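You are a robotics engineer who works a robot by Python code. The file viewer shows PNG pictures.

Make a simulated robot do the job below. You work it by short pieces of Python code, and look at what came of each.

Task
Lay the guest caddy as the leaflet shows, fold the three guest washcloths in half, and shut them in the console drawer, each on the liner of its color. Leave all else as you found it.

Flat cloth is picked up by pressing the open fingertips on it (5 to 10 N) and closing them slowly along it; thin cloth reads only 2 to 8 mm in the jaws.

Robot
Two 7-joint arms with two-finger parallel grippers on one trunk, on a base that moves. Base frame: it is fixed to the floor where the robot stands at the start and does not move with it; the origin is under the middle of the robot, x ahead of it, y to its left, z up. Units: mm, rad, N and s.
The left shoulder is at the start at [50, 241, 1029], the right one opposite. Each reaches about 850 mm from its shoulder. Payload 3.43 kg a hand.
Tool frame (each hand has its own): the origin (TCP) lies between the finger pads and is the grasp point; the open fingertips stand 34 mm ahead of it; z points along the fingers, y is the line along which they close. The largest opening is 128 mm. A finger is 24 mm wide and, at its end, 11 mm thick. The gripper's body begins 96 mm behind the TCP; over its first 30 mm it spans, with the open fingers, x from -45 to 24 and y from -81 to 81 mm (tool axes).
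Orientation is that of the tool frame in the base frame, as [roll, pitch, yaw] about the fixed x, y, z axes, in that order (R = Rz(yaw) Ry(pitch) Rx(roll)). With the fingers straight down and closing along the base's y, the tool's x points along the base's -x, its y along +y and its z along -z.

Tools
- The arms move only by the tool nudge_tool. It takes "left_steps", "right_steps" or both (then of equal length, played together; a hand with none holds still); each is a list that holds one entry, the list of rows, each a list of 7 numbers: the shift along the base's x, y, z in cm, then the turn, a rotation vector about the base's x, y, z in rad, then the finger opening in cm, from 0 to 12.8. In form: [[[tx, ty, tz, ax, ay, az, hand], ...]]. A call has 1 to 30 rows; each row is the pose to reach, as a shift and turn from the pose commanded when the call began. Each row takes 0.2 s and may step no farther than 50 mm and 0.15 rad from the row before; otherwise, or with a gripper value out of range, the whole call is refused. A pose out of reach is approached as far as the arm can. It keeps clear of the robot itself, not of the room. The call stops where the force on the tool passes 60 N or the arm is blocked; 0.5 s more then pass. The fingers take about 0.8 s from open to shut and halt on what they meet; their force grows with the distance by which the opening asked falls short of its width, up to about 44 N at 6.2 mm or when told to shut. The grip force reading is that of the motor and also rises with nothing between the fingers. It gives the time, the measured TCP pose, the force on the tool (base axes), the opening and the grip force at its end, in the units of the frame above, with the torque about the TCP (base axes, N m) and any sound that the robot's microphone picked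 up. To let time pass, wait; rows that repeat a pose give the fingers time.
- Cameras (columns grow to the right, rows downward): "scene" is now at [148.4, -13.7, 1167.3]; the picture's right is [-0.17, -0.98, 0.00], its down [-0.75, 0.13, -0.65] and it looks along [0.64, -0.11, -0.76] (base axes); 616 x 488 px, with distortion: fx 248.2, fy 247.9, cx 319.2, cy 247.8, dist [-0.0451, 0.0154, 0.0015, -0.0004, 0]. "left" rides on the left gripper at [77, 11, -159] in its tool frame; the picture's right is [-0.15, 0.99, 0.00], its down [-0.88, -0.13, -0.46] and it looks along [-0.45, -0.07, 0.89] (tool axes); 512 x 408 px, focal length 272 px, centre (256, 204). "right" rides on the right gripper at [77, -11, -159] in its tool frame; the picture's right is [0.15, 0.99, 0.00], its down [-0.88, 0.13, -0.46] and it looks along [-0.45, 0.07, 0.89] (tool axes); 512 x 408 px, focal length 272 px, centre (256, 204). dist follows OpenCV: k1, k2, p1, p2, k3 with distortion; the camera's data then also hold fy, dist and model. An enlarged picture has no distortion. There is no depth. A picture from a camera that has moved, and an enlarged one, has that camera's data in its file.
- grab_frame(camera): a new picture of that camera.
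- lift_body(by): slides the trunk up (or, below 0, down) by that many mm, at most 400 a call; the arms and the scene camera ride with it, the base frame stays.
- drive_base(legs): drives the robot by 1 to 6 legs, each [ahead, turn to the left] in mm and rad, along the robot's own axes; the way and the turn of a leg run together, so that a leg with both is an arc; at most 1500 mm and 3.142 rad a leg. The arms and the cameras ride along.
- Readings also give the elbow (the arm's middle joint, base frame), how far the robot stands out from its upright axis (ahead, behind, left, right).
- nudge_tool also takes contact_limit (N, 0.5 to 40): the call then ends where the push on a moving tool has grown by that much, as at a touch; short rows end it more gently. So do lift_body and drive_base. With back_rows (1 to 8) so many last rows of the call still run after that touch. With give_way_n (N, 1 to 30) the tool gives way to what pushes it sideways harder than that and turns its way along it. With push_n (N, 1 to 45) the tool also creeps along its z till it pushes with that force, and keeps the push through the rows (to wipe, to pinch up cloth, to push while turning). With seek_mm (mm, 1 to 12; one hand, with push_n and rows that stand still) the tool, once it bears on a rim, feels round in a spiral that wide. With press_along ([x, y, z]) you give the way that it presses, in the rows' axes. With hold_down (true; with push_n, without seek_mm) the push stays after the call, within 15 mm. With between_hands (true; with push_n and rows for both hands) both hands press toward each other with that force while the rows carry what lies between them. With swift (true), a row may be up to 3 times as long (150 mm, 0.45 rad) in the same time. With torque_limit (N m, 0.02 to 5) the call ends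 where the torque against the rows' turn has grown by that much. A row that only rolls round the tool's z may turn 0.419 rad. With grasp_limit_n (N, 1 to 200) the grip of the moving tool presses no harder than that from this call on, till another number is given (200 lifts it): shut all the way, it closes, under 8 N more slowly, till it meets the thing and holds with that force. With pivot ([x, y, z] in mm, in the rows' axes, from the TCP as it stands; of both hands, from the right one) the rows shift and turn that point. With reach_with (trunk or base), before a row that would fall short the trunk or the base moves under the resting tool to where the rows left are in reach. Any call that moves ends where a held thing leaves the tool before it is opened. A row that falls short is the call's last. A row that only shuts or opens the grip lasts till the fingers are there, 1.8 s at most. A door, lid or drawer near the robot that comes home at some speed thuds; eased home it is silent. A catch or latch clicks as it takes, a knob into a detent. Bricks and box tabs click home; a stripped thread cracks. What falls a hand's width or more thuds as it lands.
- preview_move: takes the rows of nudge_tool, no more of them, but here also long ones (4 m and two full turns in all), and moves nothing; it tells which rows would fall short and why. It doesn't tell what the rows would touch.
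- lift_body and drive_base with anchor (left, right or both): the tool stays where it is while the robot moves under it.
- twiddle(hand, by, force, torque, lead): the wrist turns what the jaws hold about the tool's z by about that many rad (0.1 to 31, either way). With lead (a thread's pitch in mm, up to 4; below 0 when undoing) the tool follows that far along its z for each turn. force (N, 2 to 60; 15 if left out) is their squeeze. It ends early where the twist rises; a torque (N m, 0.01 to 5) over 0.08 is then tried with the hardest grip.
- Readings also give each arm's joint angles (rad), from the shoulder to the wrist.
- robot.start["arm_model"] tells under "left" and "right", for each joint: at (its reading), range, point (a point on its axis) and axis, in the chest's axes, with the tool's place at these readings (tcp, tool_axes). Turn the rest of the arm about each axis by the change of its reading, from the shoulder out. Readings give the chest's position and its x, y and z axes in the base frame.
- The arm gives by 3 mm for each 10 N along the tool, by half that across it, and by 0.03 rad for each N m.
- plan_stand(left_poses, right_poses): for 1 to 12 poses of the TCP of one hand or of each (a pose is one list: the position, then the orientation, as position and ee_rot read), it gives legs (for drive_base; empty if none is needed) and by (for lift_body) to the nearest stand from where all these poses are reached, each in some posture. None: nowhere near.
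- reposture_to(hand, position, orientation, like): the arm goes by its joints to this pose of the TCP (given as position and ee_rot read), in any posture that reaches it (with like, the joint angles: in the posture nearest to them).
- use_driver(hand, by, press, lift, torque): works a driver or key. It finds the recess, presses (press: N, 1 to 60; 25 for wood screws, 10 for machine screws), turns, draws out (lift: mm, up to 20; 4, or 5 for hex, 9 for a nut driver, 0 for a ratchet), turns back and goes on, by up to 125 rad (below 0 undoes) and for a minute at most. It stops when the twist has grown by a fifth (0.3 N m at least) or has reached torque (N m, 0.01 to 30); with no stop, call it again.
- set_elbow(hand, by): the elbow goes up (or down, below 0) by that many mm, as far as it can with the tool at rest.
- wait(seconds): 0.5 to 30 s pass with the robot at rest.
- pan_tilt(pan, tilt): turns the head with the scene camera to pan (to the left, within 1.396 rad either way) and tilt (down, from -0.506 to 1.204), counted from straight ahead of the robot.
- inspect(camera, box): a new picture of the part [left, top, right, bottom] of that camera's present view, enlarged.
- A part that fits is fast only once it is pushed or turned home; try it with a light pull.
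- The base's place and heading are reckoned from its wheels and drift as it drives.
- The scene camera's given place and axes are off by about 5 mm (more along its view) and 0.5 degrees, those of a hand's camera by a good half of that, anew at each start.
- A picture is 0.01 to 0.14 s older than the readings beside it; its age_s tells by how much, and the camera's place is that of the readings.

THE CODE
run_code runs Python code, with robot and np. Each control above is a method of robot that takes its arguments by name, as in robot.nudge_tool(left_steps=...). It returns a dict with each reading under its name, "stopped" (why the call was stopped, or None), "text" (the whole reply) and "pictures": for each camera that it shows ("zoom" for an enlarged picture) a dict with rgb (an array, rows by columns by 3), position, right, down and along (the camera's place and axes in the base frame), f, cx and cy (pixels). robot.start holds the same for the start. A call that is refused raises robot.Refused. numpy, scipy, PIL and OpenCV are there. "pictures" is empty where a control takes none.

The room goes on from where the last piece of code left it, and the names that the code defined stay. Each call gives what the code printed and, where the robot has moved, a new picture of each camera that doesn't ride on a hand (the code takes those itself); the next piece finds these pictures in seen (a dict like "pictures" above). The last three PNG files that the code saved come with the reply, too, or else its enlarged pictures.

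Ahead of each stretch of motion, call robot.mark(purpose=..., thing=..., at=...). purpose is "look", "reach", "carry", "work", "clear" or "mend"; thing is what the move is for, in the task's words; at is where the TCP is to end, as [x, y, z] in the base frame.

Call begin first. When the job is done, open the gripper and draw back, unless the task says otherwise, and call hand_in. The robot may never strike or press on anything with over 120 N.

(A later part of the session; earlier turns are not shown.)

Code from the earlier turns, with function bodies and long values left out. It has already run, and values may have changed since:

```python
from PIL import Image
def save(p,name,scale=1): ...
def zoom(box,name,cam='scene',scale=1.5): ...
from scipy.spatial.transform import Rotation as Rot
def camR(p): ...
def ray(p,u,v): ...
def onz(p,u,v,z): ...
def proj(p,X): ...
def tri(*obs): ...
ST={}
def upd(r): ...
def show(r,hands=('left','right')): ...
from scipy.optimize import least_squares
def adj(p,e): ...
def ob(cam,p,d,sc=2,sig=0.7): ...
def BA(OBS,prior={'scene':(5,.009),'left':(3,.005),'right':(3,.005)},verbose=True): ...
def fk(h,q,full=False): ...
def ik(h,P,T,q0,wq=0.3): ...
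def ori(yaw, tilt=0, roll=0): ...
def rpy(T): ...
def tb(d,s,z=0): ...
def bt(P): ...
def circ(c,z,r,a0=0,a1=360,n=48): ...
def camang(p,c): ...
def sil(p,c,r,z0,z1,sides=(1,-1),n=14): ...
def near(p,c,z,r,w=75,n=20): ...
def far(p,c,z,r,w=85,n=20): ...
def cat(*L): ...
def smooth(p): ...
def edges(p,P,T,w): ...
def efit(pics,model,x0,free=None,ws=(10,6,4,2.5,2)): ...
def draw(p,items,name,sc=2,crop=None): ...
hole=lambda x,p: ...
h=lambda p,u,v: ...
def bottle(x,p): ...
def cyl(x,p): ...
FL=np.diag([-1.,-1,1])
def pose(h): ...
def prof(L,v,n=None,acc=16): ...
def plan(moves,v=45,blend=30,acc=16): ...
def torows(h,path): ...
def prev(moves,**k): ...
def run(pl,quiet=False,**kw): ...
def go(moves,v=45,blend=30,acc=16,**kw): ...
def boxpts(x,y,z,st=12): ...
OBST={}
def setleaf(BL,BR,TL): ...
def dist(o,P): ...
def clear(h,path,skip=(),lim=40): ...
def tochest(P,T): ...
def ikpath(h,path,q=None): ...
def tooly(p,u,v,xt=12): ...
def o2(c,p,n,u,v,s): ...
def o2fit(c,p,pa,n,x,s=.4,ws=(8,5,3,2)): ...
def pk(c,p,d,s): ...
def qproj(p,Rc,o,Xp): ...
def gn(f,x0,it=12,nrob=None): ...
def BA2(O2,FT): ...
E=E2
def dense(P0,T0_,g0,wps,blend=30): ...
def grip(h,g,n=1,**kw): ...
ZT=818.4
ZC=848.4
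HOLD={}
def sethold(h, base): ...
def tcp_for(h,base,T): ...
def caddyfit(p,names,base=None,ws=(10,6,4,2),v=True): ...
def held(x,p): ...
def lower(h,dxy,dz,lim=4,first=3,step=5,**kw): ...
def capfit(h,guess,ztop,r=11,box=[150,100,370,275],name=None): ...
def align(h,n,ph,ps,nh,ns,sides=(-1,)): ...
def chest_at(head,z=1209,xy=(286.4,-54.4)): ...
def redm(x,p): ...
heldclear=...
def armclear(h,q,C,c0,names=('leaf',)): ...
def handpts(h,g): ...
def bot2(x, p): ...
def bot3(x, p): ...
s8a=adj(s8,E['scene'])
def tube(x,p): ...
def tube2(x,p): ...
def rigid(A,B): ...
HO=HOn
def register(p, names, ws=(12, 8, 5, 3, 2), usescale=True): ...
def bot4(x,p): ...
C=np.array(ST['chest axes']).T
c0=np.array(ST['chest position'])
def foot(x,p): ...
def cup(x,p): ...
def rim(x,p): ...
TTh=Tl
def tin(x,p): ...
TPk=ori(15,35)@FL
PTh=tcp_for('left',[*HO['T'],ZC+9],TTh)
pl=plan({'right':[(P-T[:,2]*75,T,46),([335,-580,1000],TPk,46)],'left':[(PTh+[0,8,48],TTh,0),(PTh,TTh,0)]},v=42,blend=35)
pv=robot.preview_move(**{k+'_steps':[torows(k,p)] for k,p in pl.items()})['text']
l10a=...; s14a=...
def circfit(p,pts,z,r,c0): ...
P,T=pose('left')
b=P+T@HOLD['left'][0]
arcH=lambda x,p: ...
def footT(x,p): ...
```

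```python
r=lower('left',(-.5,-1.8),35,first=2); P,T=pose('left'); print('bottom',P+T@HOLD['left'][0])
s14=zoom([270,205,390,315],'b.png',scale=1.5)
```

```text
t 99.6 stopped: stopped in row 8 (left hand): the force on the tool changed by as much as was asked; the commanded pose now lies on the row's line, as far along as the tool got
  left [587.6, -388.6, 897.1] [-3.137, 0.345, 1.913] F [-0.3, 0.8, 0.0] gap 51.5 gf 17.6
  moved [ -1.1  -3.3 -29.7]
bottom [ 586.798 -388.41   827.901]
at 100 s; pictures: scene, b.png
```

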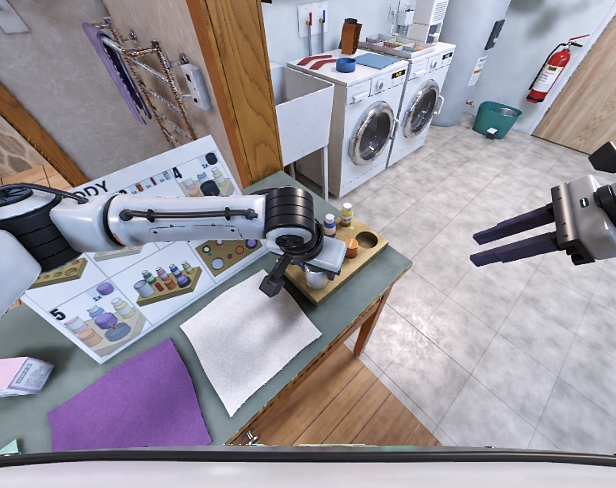

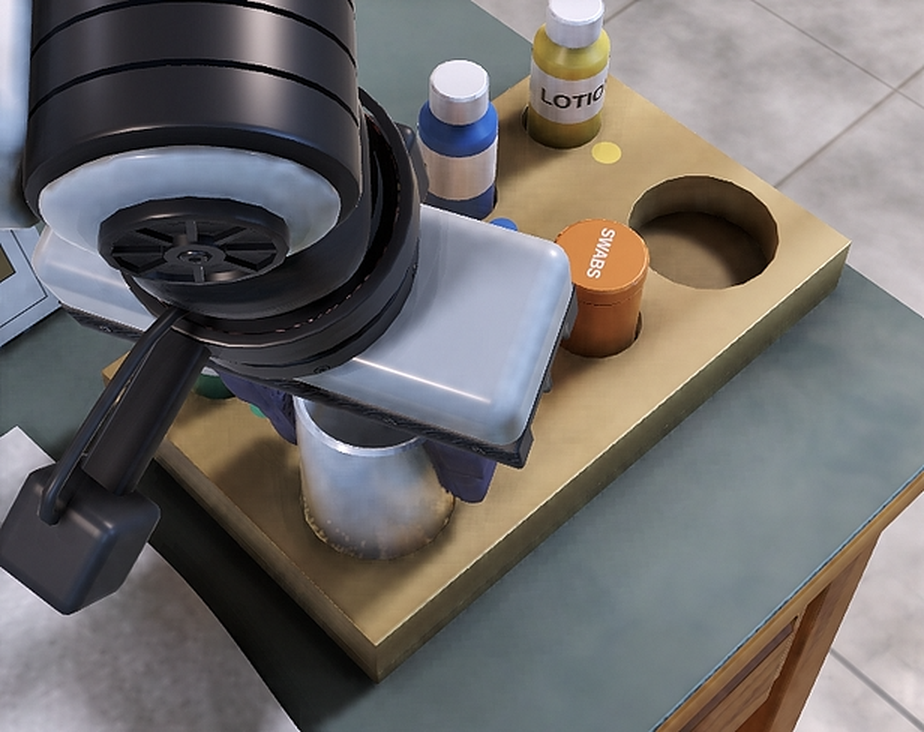

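```python
OBST['tumbler']=('cyl',*HO['T'],26,913)
TD=ori(-70,18); PD=np.array([927,277,847.5])-34*TD[:,2]
ql=np.array(ST['left_joint angles'])
for yaw in(-62,-70,-80):
    Tq=ori(yaw,18); Pq=np.array([*HO['D'],855.5])-34*Tq[:,2]
    print(yaw,[ (ik('left',*tochest(Pq+[0,0,k],Tq),ql,1.)[0].round(2)) for k in(0,70)],clear('left',[(Pq,Tq,68)]))
Pq=np.array([*HO['D'],855.5])-34*TD[:,2]
print(robot.preview_move(left_steps=[torows('left',[(Pq+[0,0,80],TD,0),(Pq,TD,0)])])['text'])
P,T=pose('left')
robot.mark(purpose='clear',thing='tumbler',at=(P+[0,0,80]).tolist())
grip('left',64); P,T=pose('left')
pl=plan({'left':[(P+[-4,10,95],T,64),(tb(245,540,1020),None,72),(tb(300,230,1000),TD,72),(PD-TD[:,2]*55,TD,72)]},v=47,blend=70)
print(len(pl['left']),clear('left',pl['left']),min(armclear('left',q,C,c0)[0] for q,e in ikpath('left',pl['left'])))
pv=robot.preview_move(left_steps=[torows('left',pl['left'])])['text']; print(pv)
if 'every row' in pv:
    robot.mark(purpose='reach',thing='dark soap dish',at=PD.tolist())
    r=run(pl)
    l11=zoom([130,50,430,290],'a.png',cam='left',scale=2); l11a=adj(l11,E['left'])
    s15=zoom([270,195,395,310],'b.png',scale=1.5)
```

```text
-62 [array([ 1.34, -0.18, -1.55,  0.97,  1.09, -1.31,  0.96]), array([ 1.46, -0.16, -1.48,  1.02,  1.16, -1.42,  0.96])] {'yellow': (24.4, 'fing', 0), 'blue': (30.5, 'fing', 0), 'orange': (10.9, 'fing', 0)}
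-70 [array([ 1.34, -0.14, -1.54,  1.  ,  1.12, -1.28,  0.82]), array([ 1.45, -0.13, -1.47,  1.05,  1.19, -1.39,  0.82])] {'yellow': (20.1, 'fing', 0), 'blue': (29.1, 'fing', 0), 'orange': (15.6, 'fing', 0)}
-80 [array([ 1.34, -0.11, -1.53,  1.02,  1.16, -1.24,  0.62]), array([ 1.45, -0.09, -1.46,  1.07,  1.23, -1.36,  0.62])] {'yellow': (17.0, 'fing', 0), 'blue': (24.7, 'fing', 0), 'orange': (22.5, 'fing', 0)}
every row is in reach
t 100.4 stopped: None
  left [587.5, -388.6, 897.1] [-3.137, 0.345, 1.913] F [-0.3, 0.1, 0.6] gap 64.4 gf 0.2
21 {'green': (16.2, 'fing', 0), 'red': (22.8, 'fing', 0), 'tumbler': (5.0, 'fing', 1), 'leaf': (29.0, 'fing', 12)} 107.9
every row is in reach
t 105.1 stopped: None
  left [919.6, 303.2, 932.0] [-3.141, 0.316, 1.922] F [0.0, 0.7, 0.3] gap 71.4 gf 0.0
   off [ 2.   0.4 -0.1] [-0.11 -0.01  0.11] q [1.611, 2.171, -1.738, 1.351, 1.88, -1.326, -1.248]
at 105 s; pictures: scene, a.png, b.png
```

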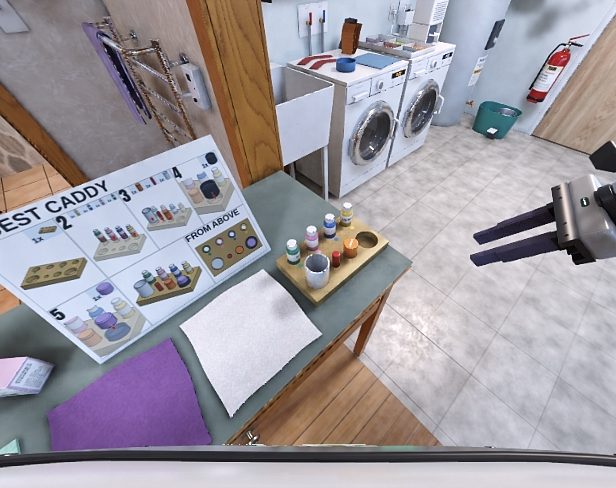

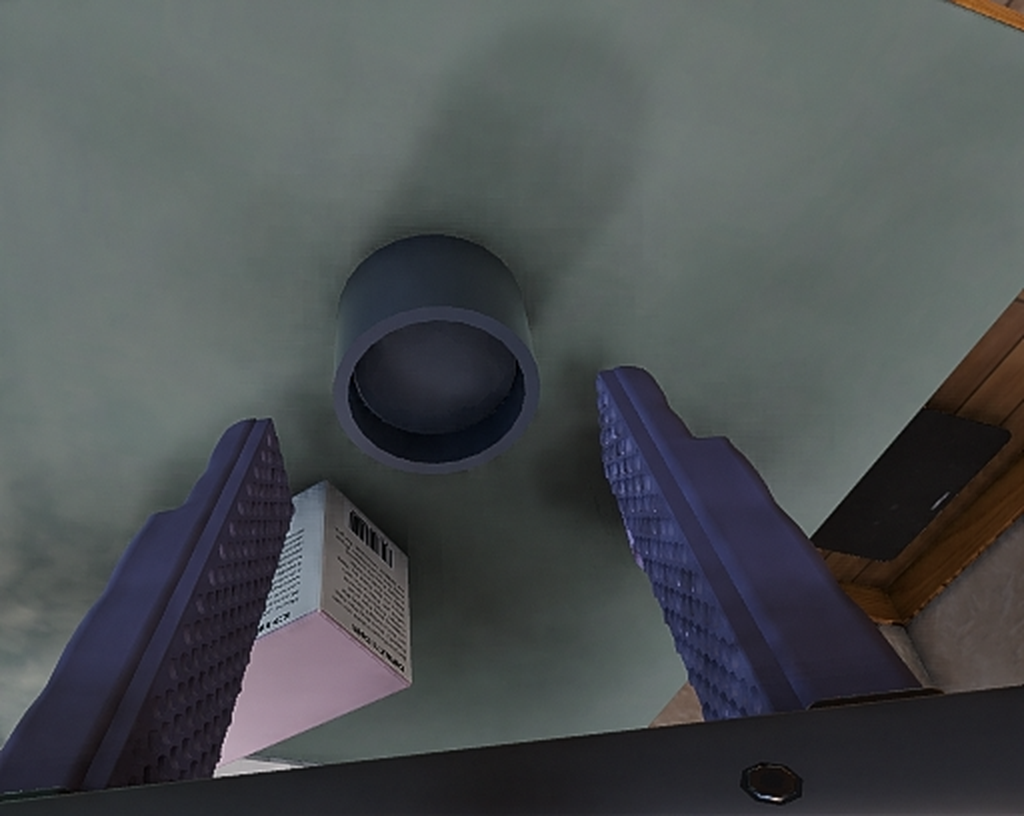

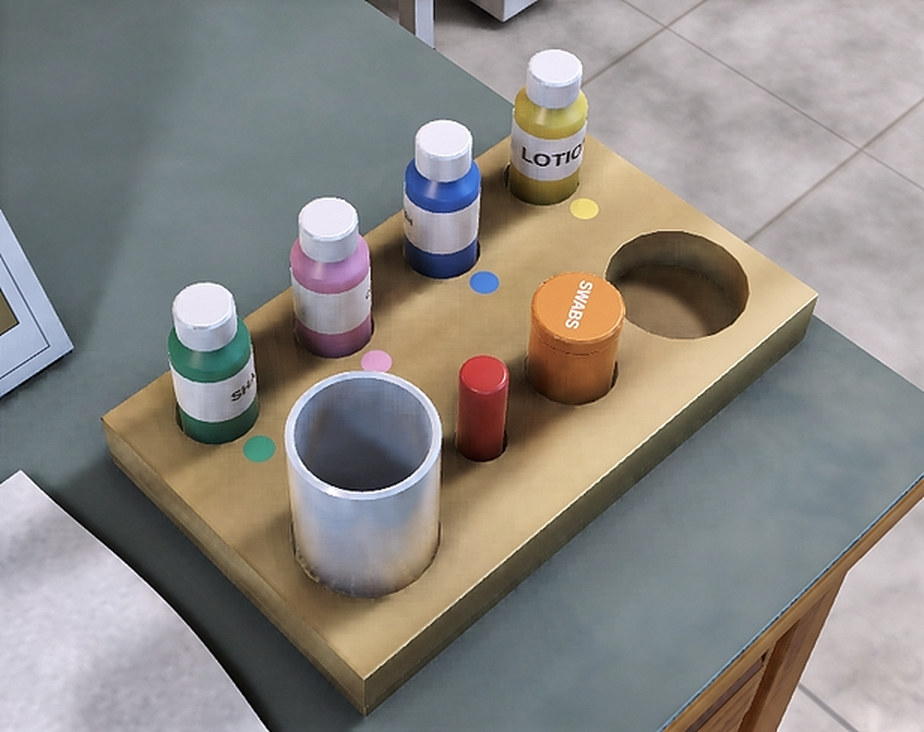

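```python
def dishm(x,p): # x,y,zfoot,height,ro,ri,floor depth
    return cat(far(p,x,x[2]+x[3],x[4],100,24),circ(x,x[2]+x[3],x[5],n=36),near(p,x,x[2]+.3,x[4]-.1,60,14),sil(p,x,x[4],x[2]+5,x[2]+x[3]-5,n=6),far(p,x,x[2]+x[3]-x[6],x[5],50,10))
c=onz(l11a,436/2,390/2,857); print(c)
xd,e,_=efit([l11a],dishm,[c[0],c[1],ZT,39,28,24,16],free=[0,1,3,4,5,6],ws=(3,2.5,2,2)); print('dish',xd,e); draw(l11a,[dishm(xd,l11a)],'a.png')
c=onz(s8a,838/2,418/2,857); xds,e,_=efit([s8a],dishm,[c[0],c[1],ZT,39,28,24,16],free=[0,1,3,4,5,6],ws=(4,3,2,2)); print('dish scene',xds,e)
def soapm(x,p): return cat(sil(p,x,x[3],x[2]+3,x[2]+x[4]-4,n=6),near(p,x,x[2]+1.5,x[3]-.3,60,12),far(p,x,x[2]+x[4]-1.5,x[3]-.8,80,14))
c=onz(s8a,1087/2,157/2,843); xs,e,_=efit([s8a],soapm,[c[0],c[1],ZT,20,25],free=[0,1,3,4],ws=(8,5,3,2)); print('soap',xs,e); draw(s8a,[soapm(xs,s8a),dishm(xds,s8a)],'b.png')
Image.open('b.png').crop((650,80,1232,600)).resize((1164,1040),Image.BICUBIC).save('b.png')
```

```text
[926.494 275.879 857.   ]
dish [926.906 273.853 818.4    38.485  28.409  24.279  13.816] 0.05430681544829849
dish scene [923.591 271.234 818.4    42.922  25.863  25.614  18.55 ] 0.5665375451552803
soap [1029.034  223.385  818.4     20.922   28.204] 0.23091806310558488
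at 105 s; pictures: a.png, b.png
```

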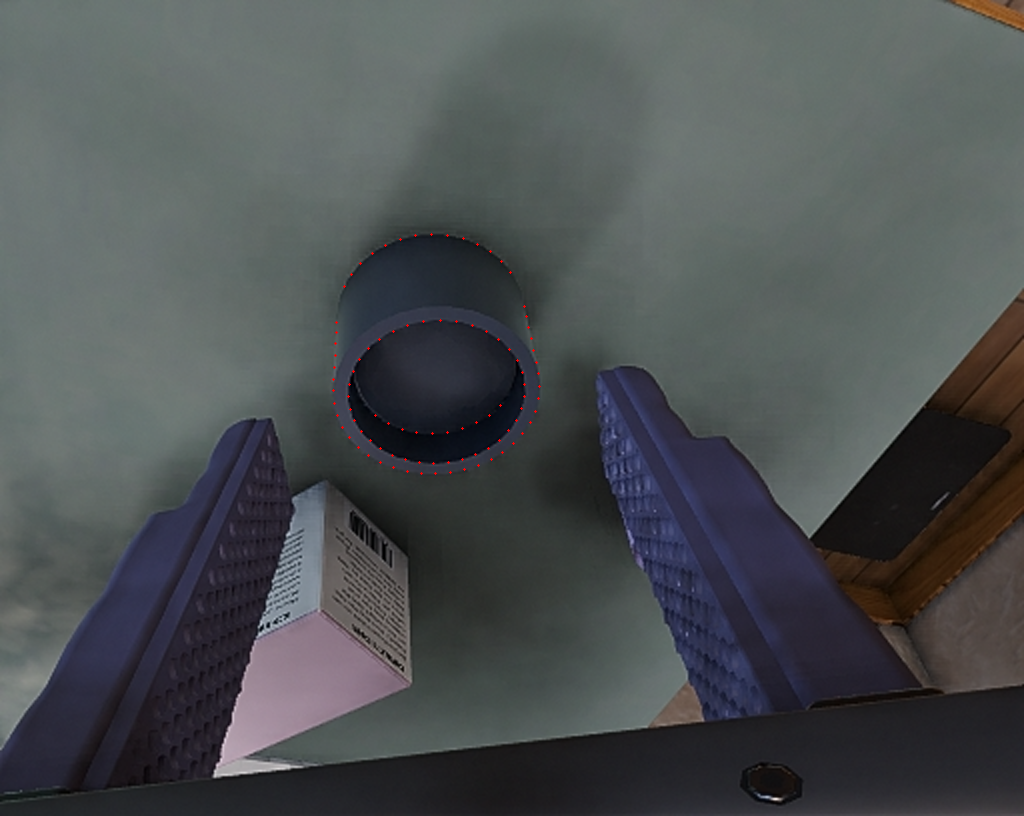

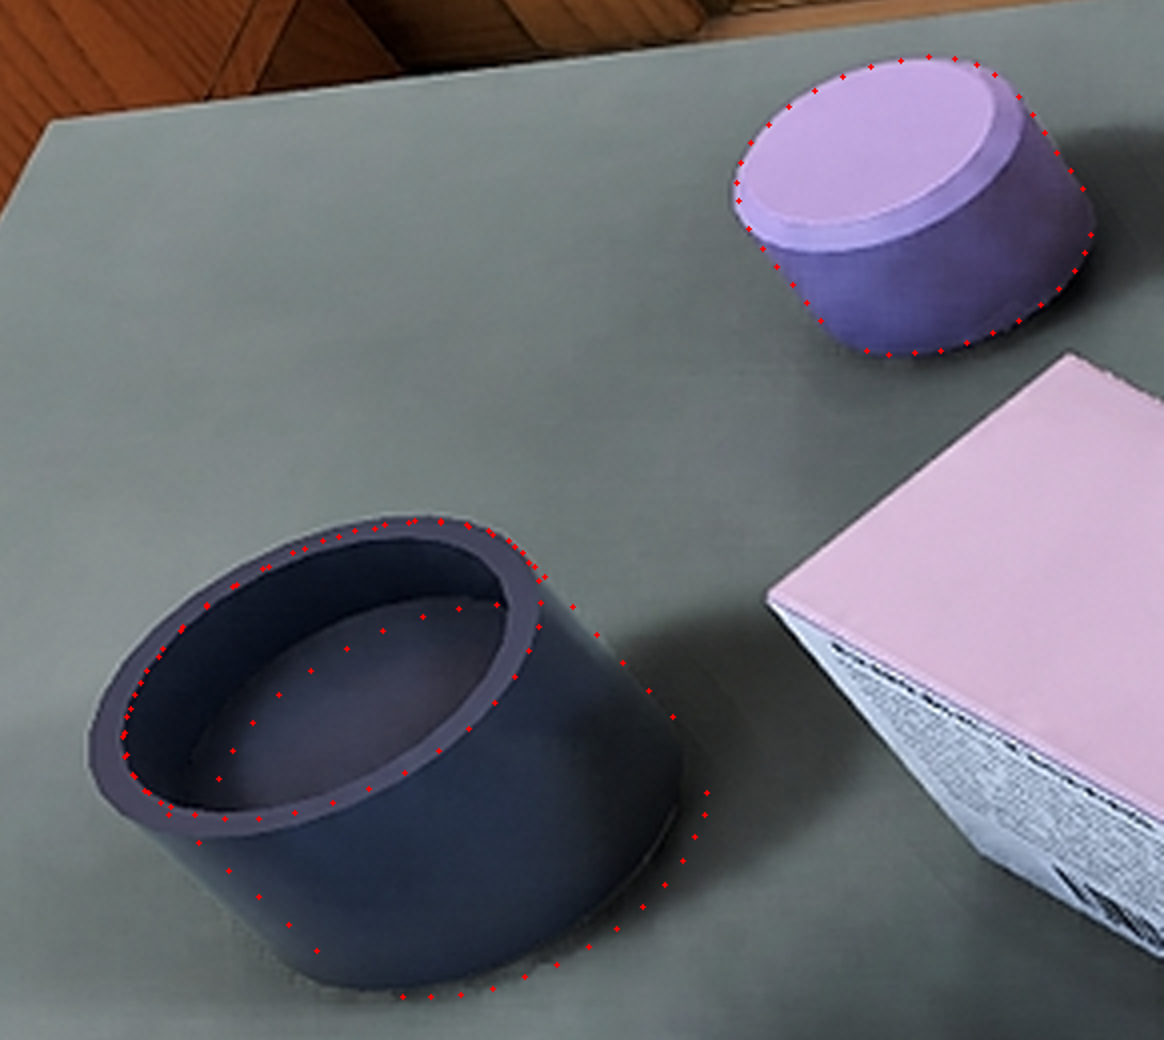

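```python
E['left']=E['left']+np.array([0,0,2.5,0,0,0]); l11a=adj(l11,E['left'])
xd,e,_=efit([l11a],dishm,xd+[-.7,1.8,0,0,0,0,0],free=[0,1,3,4,5,6],ws=(3,2.5,2,2)); print('dish',xd,e)
PD=np.array([xd[0],xd[1],844.6])-34*TD[:,2]-6*TD[:,0]-1.0*TD[:,1]; print(PD)
pl=plan({'left':[(PD,TD,72)]},v=22,acc=10); print(clear('left',pl['left'],('dish',)))
r=run(pl); r=grip('left',0,grasp_limit_n=25)
l12=zoom([110,50,410,290],'a.png',cam='left',scale=2); l12a=adj(l12,E['left'])
c=onz(l12a,510/2,390/2,856.4); 
xd2,e,_=efit([l12a],dishm,xd,free=[0,1,3],ws=(6,4,3,2)); print('dish',xd2,e); draw(l12a,[dishm(xd2,l12a)],'a.png')
```

```text
dish [926.147 276.387 818.4    42.512  27.63   23.604  13.402] 0.10990724099446775
[923.565 280.556 878.79 ]
{}
t 106.3 stopped: None
  left [921.3, 280.3, 878.3] [3.138, 0.315, 1.921] F [0.2, 0.5, -0.2] gap 71.4 gf 0.0
   off [-2.3 -0.3 -0.5] [ 0.02 -0.2   0.13] q [1.669, 2.129, -1.925, 1.368, 1.88, -1.171, -1.225]
t 107.6 stopped: None
  left [921.6, 280.2, 878.4] [3.138, 0.315, 1.921] F [1.0, 0.4, 0.2] gap 55.0 gf 21.4
dish [924.337 273.357 818.4    39.836  27.63   23.604  13.402] 0.28412659470528634
at 108 s; pictures: scene, a.png
```

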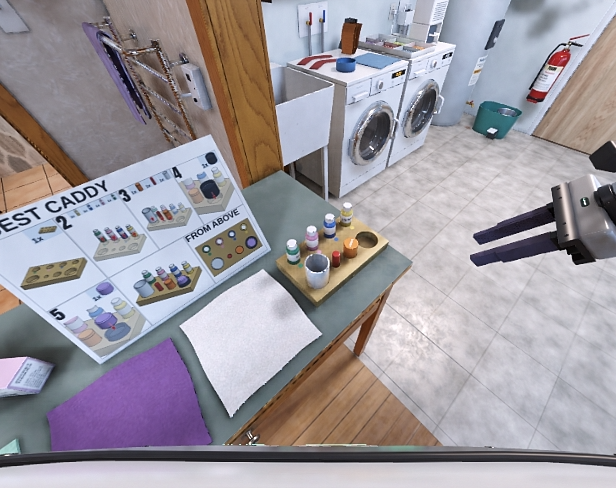

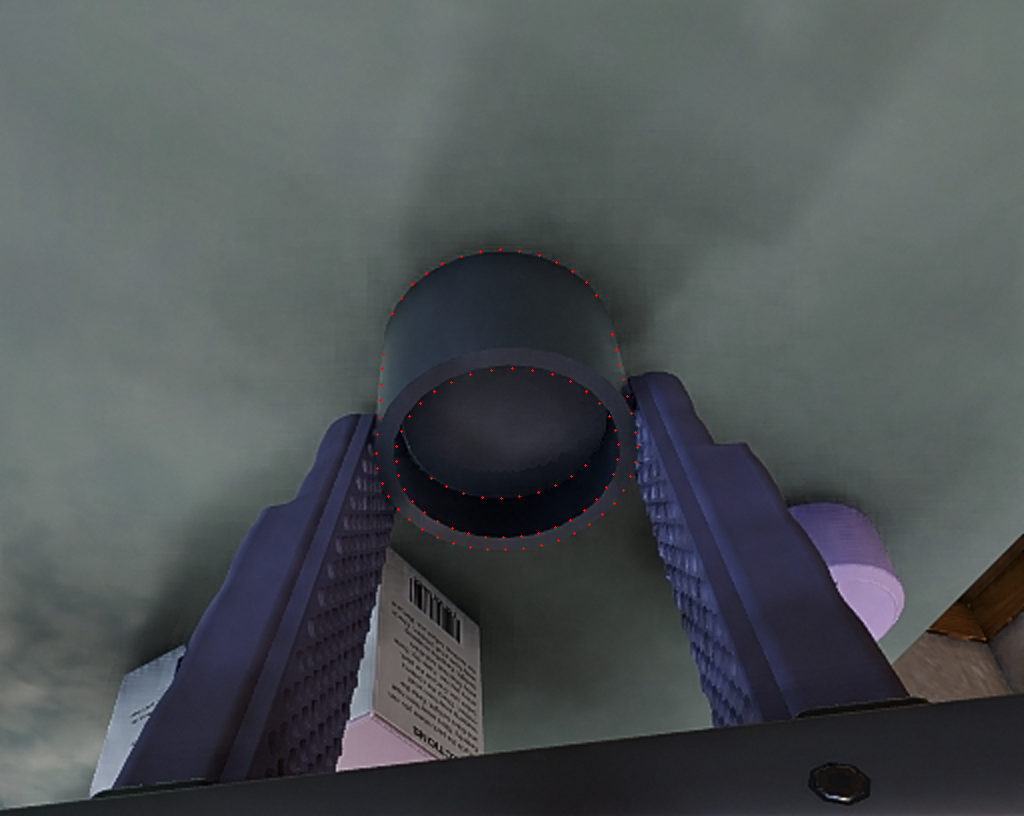

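```python
sethold('left',[xd2[0],xd2[1],ZT]); print(HOLD['left']); del OBST['dish']
P,T=pose('left'); TDh=T; Tn=Rot.from_euler('z',-4,degrees=True).as_matrix()@T
PDh=tcp_for('left',[*HO['D'],ZC+8],Tn)
pl=plan({'left':[(P+[-25,10,110],T,0),(tb(262,250,1015),T,0),(tb(235,540,1015),T,0),(PDh+[0,0,84],Tn,0),(PDh,Tn,0)]},v=48,blend=40)
print(len(pl['left']),clear('left',[(a,b,56) for a,b,c in pl['left']]),heldclear('left',pl['left'],28,40),min(armclear('left',q,C,c0)[0] for q,e in ikpath('left',pl['left'])))
pv=robot.preview_move(left_steps=[torows('left',pl['left'])])['text']; print(pv)
if 'every row' in pv:
    robot.mark(purpose='carry',thing='dark soap dish',at=tcp_for('left',[*HO['D'],ZT+8],Tn).tolist())
    r=run(pl)
    l13=zoom([110,50,410,290],'a.png',cam='left',scale=2); l13a=adj(l13,E['left'])
    s16=zoom([310,190,410,280],'b.png',scale=2); s16a=adj(s16,E['scene'])
    r19=zoom([210,0,370,125],'c.png',cam='right',scale=2); r19a=adj(r19,E['right'])
```

```text
(array([11.585,  0.01 , 59.331]), array([-0.31 ,  0.003, -0.951]))
26 {'yellow': (21.9, 'fing', 24), 'orange': (29.7, 'fing', 25), 'blue': (34.9, 'fing', 25)} {'yellow': 36.2, 'green': 34.1, 'pink': 33.2, 'blue': 36.5, 'orange': 17.9, 'tumbler': 32.1} 105.6
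every row is in reach
t 113.2 stopped: None
  left [567.7, -551.6, 915.8] [3.138, 0.309, 1.846] F [-0.2, 0.3, -0.8] gap 54.9 gf 26.0
   off [-0.4 -0.6 -0.6] [ 0.33  0.09 -0.3 ] q [1.381, -0.14, -1.501, 1.002, 1.155, -1.318, 0.721]
at 113 s; pictures: scene, a.png, b.png, c.png
```

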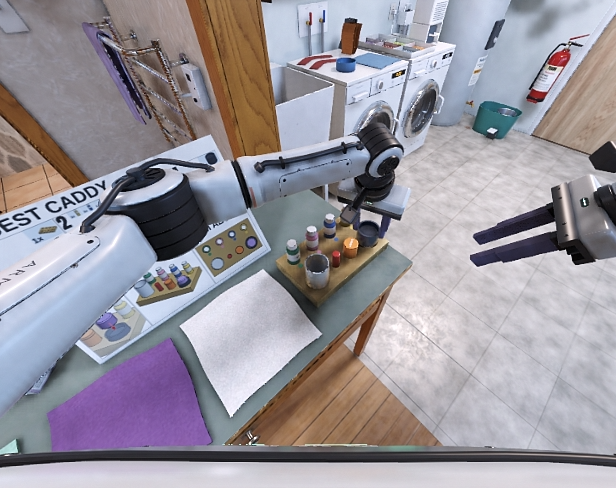

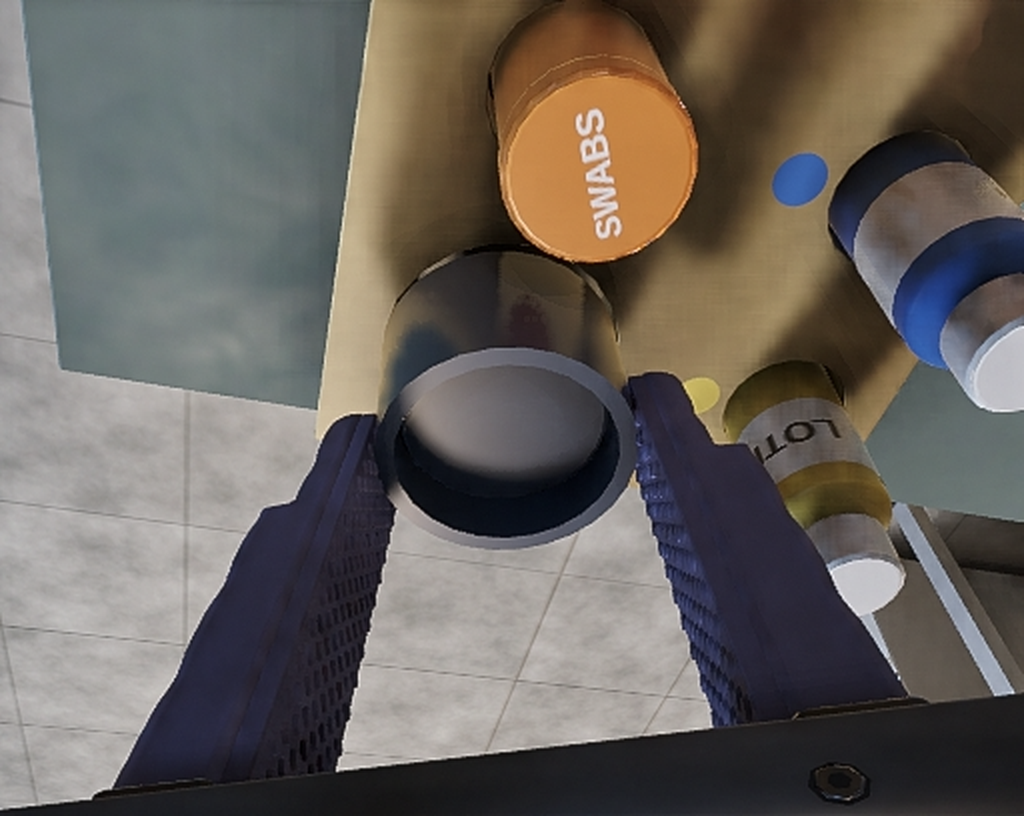

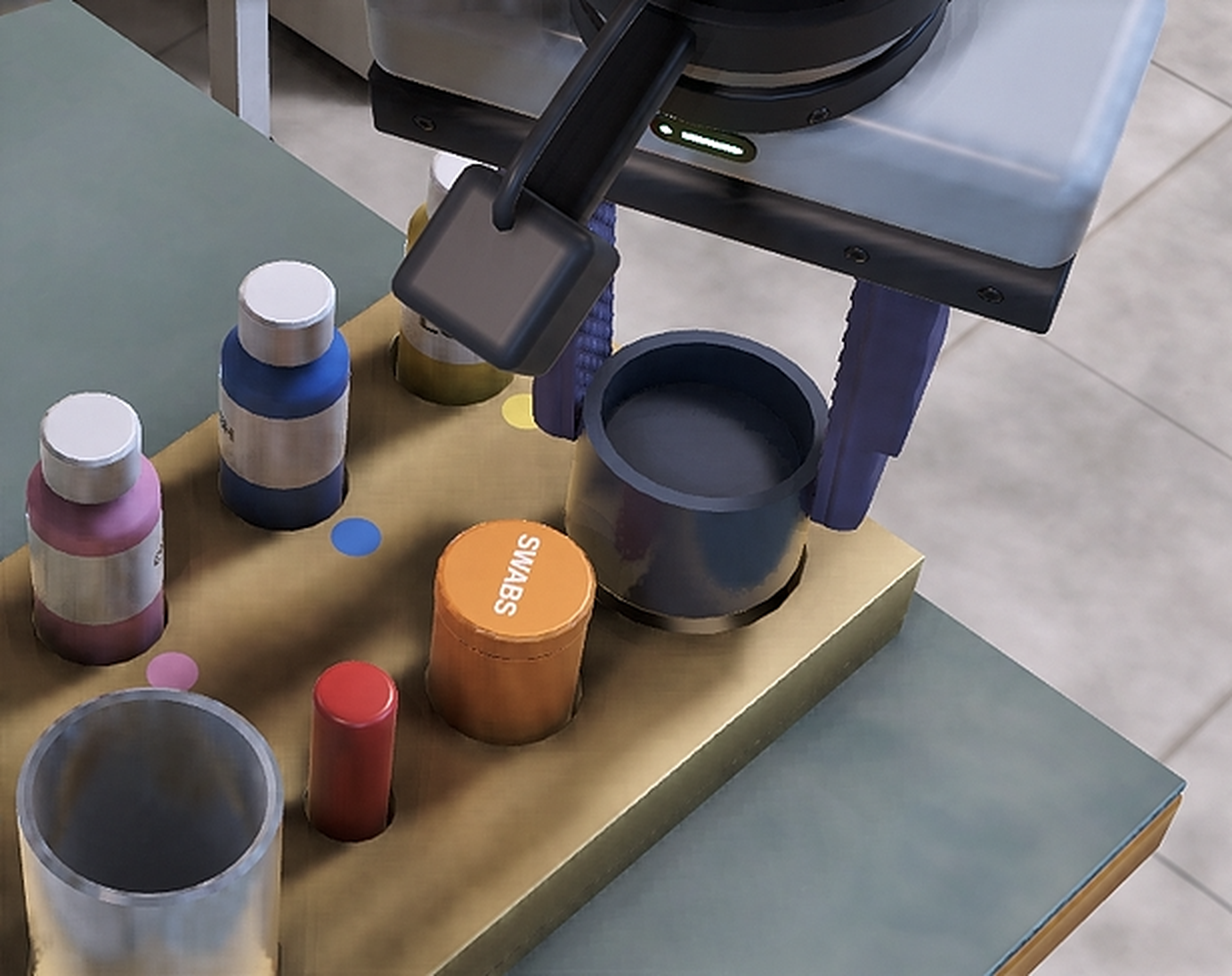

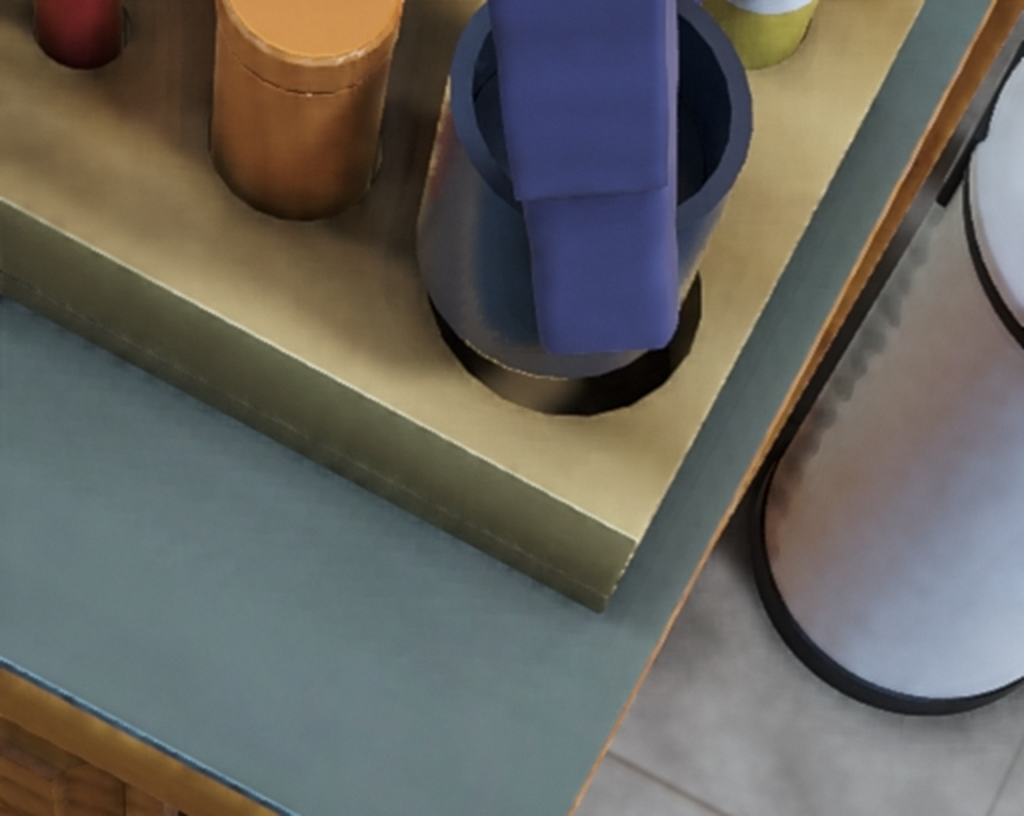

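```python
P,T=pose('left'); b=P+T@HOLD['left'][0]; print('kin',b,'hole',HO['D'],'axis',T@HOLD['left'][1])
def footD(x,p): return near(p,x,x[2]+.3,x[3],40,16)
arcD=lambda x,p: near(p,x,x[2],x[3],45,20)
for p,hp,fp in((s16a,((625,617),(690,633),(750,623),(790,596),(806,560)),((625,601),(690,618),(750,608),(790,580),(803,550))),(r19a,((438,325),(470,372),(540,411),(600,413),(660,386),(700,315)),((436,303),(470,349),(540,376),(590,376),(630,364),(690,300)))):
    hc=circfit(p,hp,ZC,29,HO['D']); out=[]
    for dz in(-2,0,2):
        fc=circfit(p,fp,b[2]+dz+.3,27.9,b); out.append((hc-fc).round(1))
    print(hc,'diff at -2,0,+2',out)
def rim2(x,p): return cat(far(p,x,x[2],28,80,24),circ(x,x[2],24,n=36))
c=onz(s16a,707/2,419/2,b[2]+39); x,e,_=efit([s16a],rim2,c,free=[0,1],ws=(3,2)); print('rim in scene',x,e)
```

```text
kin [ 569.819 -558.282  855.757] hole [ 570.366 -558.065] axis [ 0.002 -0.006  1.   ]
[ 570.226 -558.376] diff at -2,0,+2 [array([ 0.3, -1.3]), array([ 0.9, -2.8]), array([ 1.6, -4.3])]
[ 573.026 -559.45 ] diff at -2,0,+2 [array([-1.1, -3.7]), array([ 0.4, -3.7]), array([ 1.9, -3.6])]
rim in scene [ 569.08  -554.431  894.757] 0.25519121695068736
at 113 s; pictures: none, as the robot has not moved
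```

```python
r=lower('left',(1.2,-3.6),34,first=1.5); P,T=pose('left'); print('bottom',P+T@HOLD['left'][0])
s16=zoom([310,190,410,280],'b.png',scale=1.5); r19=zoom([210,0,370,125],'c.png',cam='right',scale=1.5)
```

```text
t 115.4 stopped: stopped in row 8 (left hand): the force on the tool changed by as much as was asked; the commanded pose now lies on the row's line, as far along as the tool got
  left [569.4, -554.6, 885.9] [3.138, 0.308, 1.849] F [0.0, -0.4, 0.0] gap 54.9 gf 26.1
  moved [  1.7  -3.  -29.9]
bottom [ 571.523 -561.218  825.85 ]
at 115 s; pictures: scene, b.png, c.png
```

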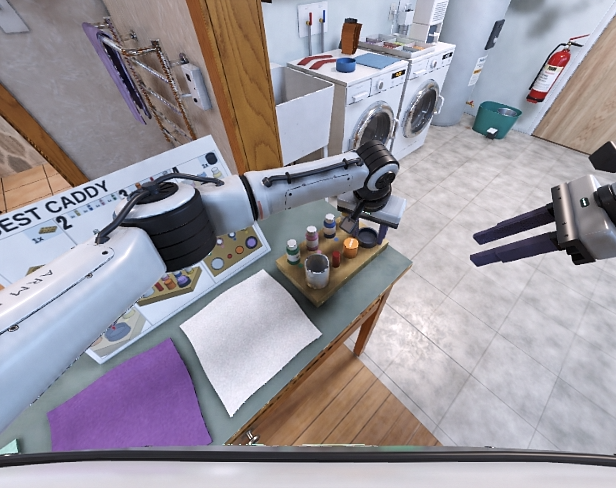

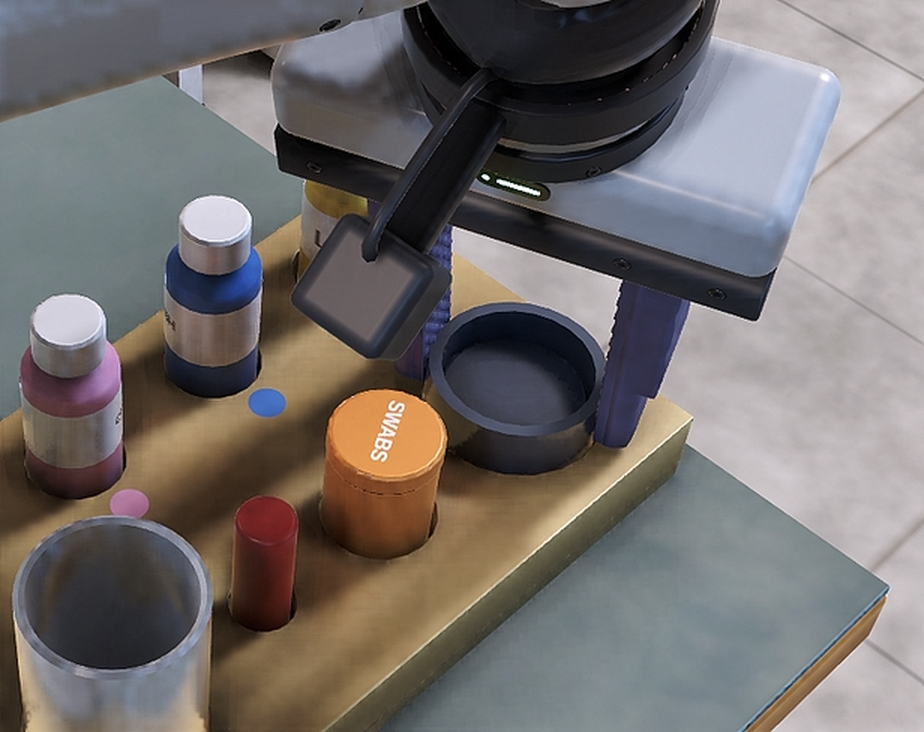

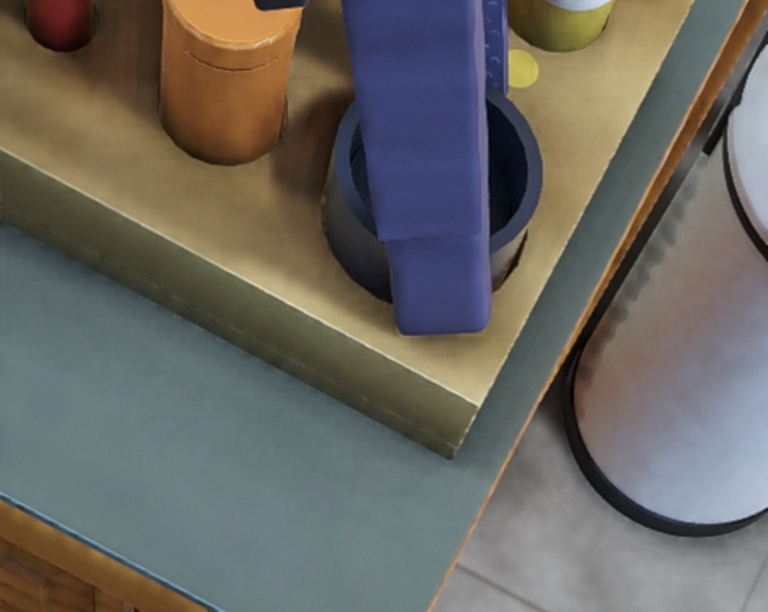

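```python
OBST['dish']=('cyl',*HO['D'],28,865); OBST['soap']=('cyl',1028,225,21,847)
P,T=pose('left')
robot.mark(purpose='clear',thing='dark soap dish',at=(P+[0,0,100]).tolist())
grip('left',68); P,T=pose('left')
TS=ori(-60,16); PS=np.array([1028,225,836.])-34*TS[:,2]-6*TS[:,0]
pl=plan({'left':[(P+[0,5,105],T,68),(tb(235,540,1015),None,58),(tb(268,260,1005),None,58),(PS-TS[:,2]*95+[-20,0,0],TS,58),(PS-TS[:,2]*50,TS,58)]},v=48,blend=45)
print(len(pl['left']),clear('left',pl['left']),min(armclear('left',q,C,c0)[0] for q,e in ikpath('left',pl['left'])))
pv=robot.preview_move(left_steps=[torows('left',pl['left']+[(PS,TS,58)])])['text']; print(pv)
if 'every row' in pv:
    robot.mark(purpose='reach',thing='purple soap',at=PS.tolist())
    r=run(pl)
    l14=zoom([150,70,370,245],'a.png',cam='left',scale=2); l14a=adj(l14,E['left'])
    xs2,e,_=efit([l14a],soapm,[1028,225,ZT,21,28],free=[0,1,3,4],ws=(16,10,6,4,2)); print('soap',xs2,e); draw(l14a,[soapm(xs2,l14a)],'a.png')
    s16=zoom([270,195,395,310],'b.png',scale=2); s16a=adj(s16,E['scene'])
```

```text
t 116.2 stopped: None
  left [569.3, -554.6, 885.9] [3.138, 0.308, 1.849] F [0.1, -0.4, 0.6] gap 67.9 gf 0.0
26 {'yellow': (15.0, 'fing', 0), 'blue': (27.6, 'fing', 0), 'orange': (29.0, 'fing', 0), 'dish': (6.0, 'fing', 0), 'soap': (38.1, 'fing', 25)} 100.7
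every row is in reach
t 121.9 stopped: None
  left [1019.6, 239.5, 919.6] [-3.141, 0.277, 2.094] F [-0.8, -0.8, 0.2] gap 57.7 gf 0.1
   off [ 0.3 -0.6  1.2] [ 0.1   0.09 -0.03] q [1.442, 1.81, -1.712, 1.091, 1.963, -1.194, -1.007]
soap [1027.559  221.764  818.4     21.014   28.548] 0.2130740135780113
at 122 s; pictures: scene, a.png, b.png
```

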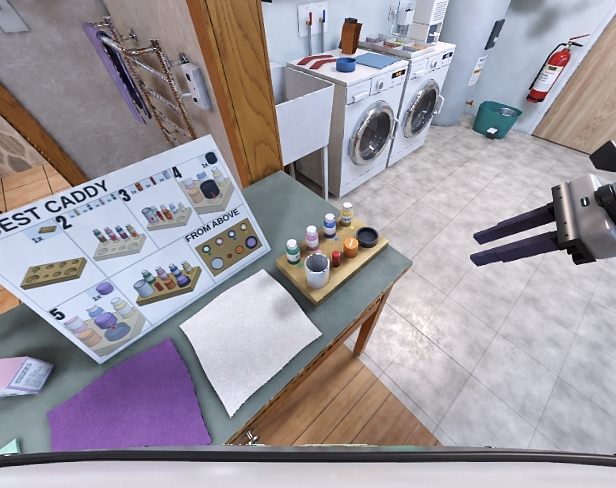

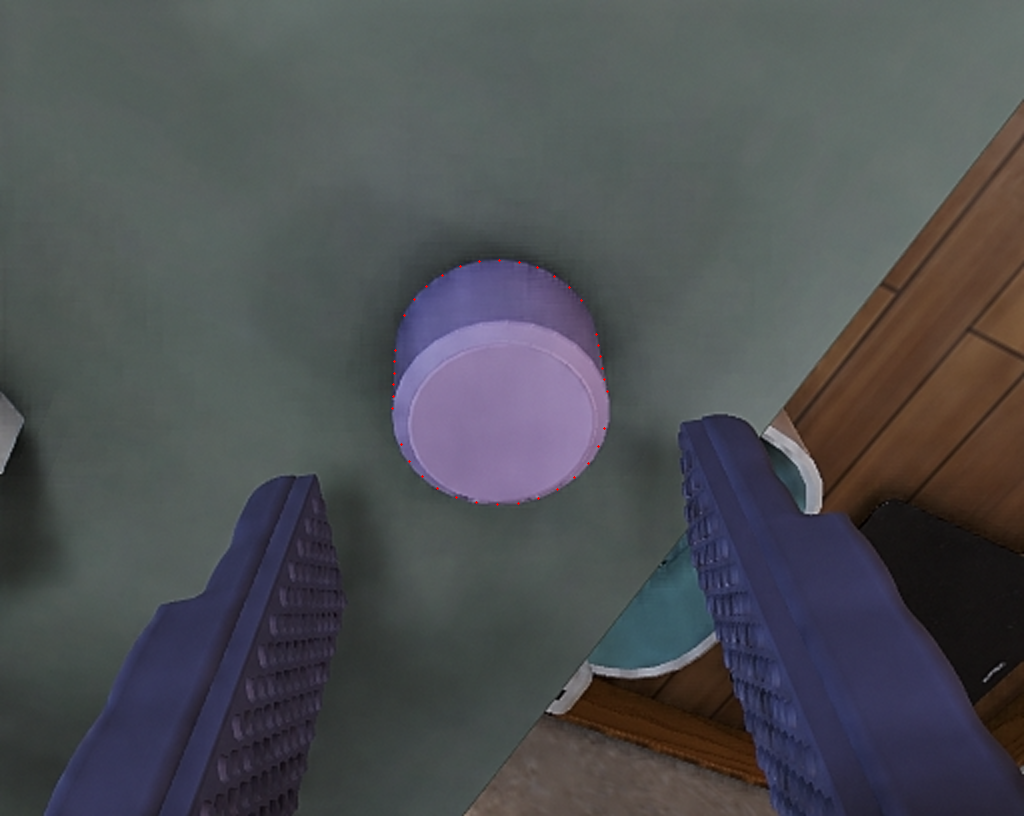

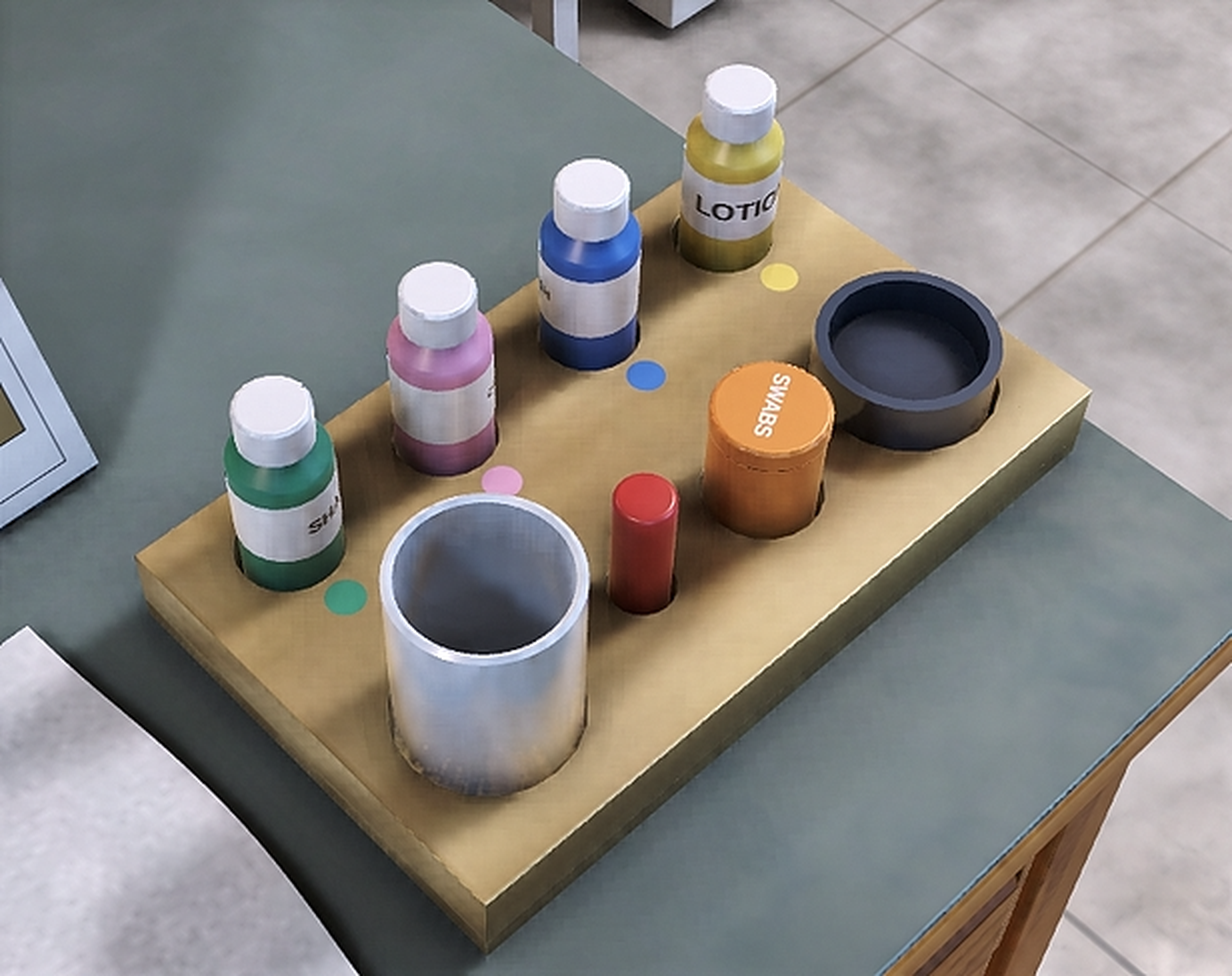

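```python
PS=np.array([xs2[0],xs2[1],835.])-34*TS[:,2]-6*TS[:,0]-.7*TS[:,1]
r=go({'left':[(PS,TS,58)]},v=22,acc=10); r=grip('left',0,grasp_limit_n=18)
l15=zoom([150,70,370,245],'a.png',cam='left',scale=2); l15a=adj(l15,E['left'])
def soap2(x,p): return cat(near(p,x,x[2]+1.5,x[3]-.3,60,12),far(p,x,x[2]+x[4]-1.5,x[3]-.8,60,14),sil(p,x,x[3],x[2]+3,x[2]+10,n=4))
xs3,e,_=efit([l15a],soap2,xs2,free=[0,1,4],ws=(12,8,5,3,2)); print('soap',xs3,e); draw(l15a,[soap2(xs3,l15a)],'a.png')
```

```text
t 123.0 stopped: None
  left [1024.7, 225.8, 869.0] [3.141, 0.285, 2.095] F [0.3, 0.5, -1.0] gap 57.7 gf 0.1
   off [-0.5  1.3 -0.3] [-0.27 -0.19  0.04] q [1.414, 1.73, -1.888, 1.044, 2.112, -1.025, -1.063]
t 124.6 stopped: None
  left [1025.1, 226.1, 868.5] [3.141, 0.285, 2.095] F [0.6, -0.8, 0.1] gap 40.9 gf 16.8
soap [1026.692  222.386  818.4     21.014   28.333] 0.22651325923184829
at 125 s; pictures: scene, a.png
```

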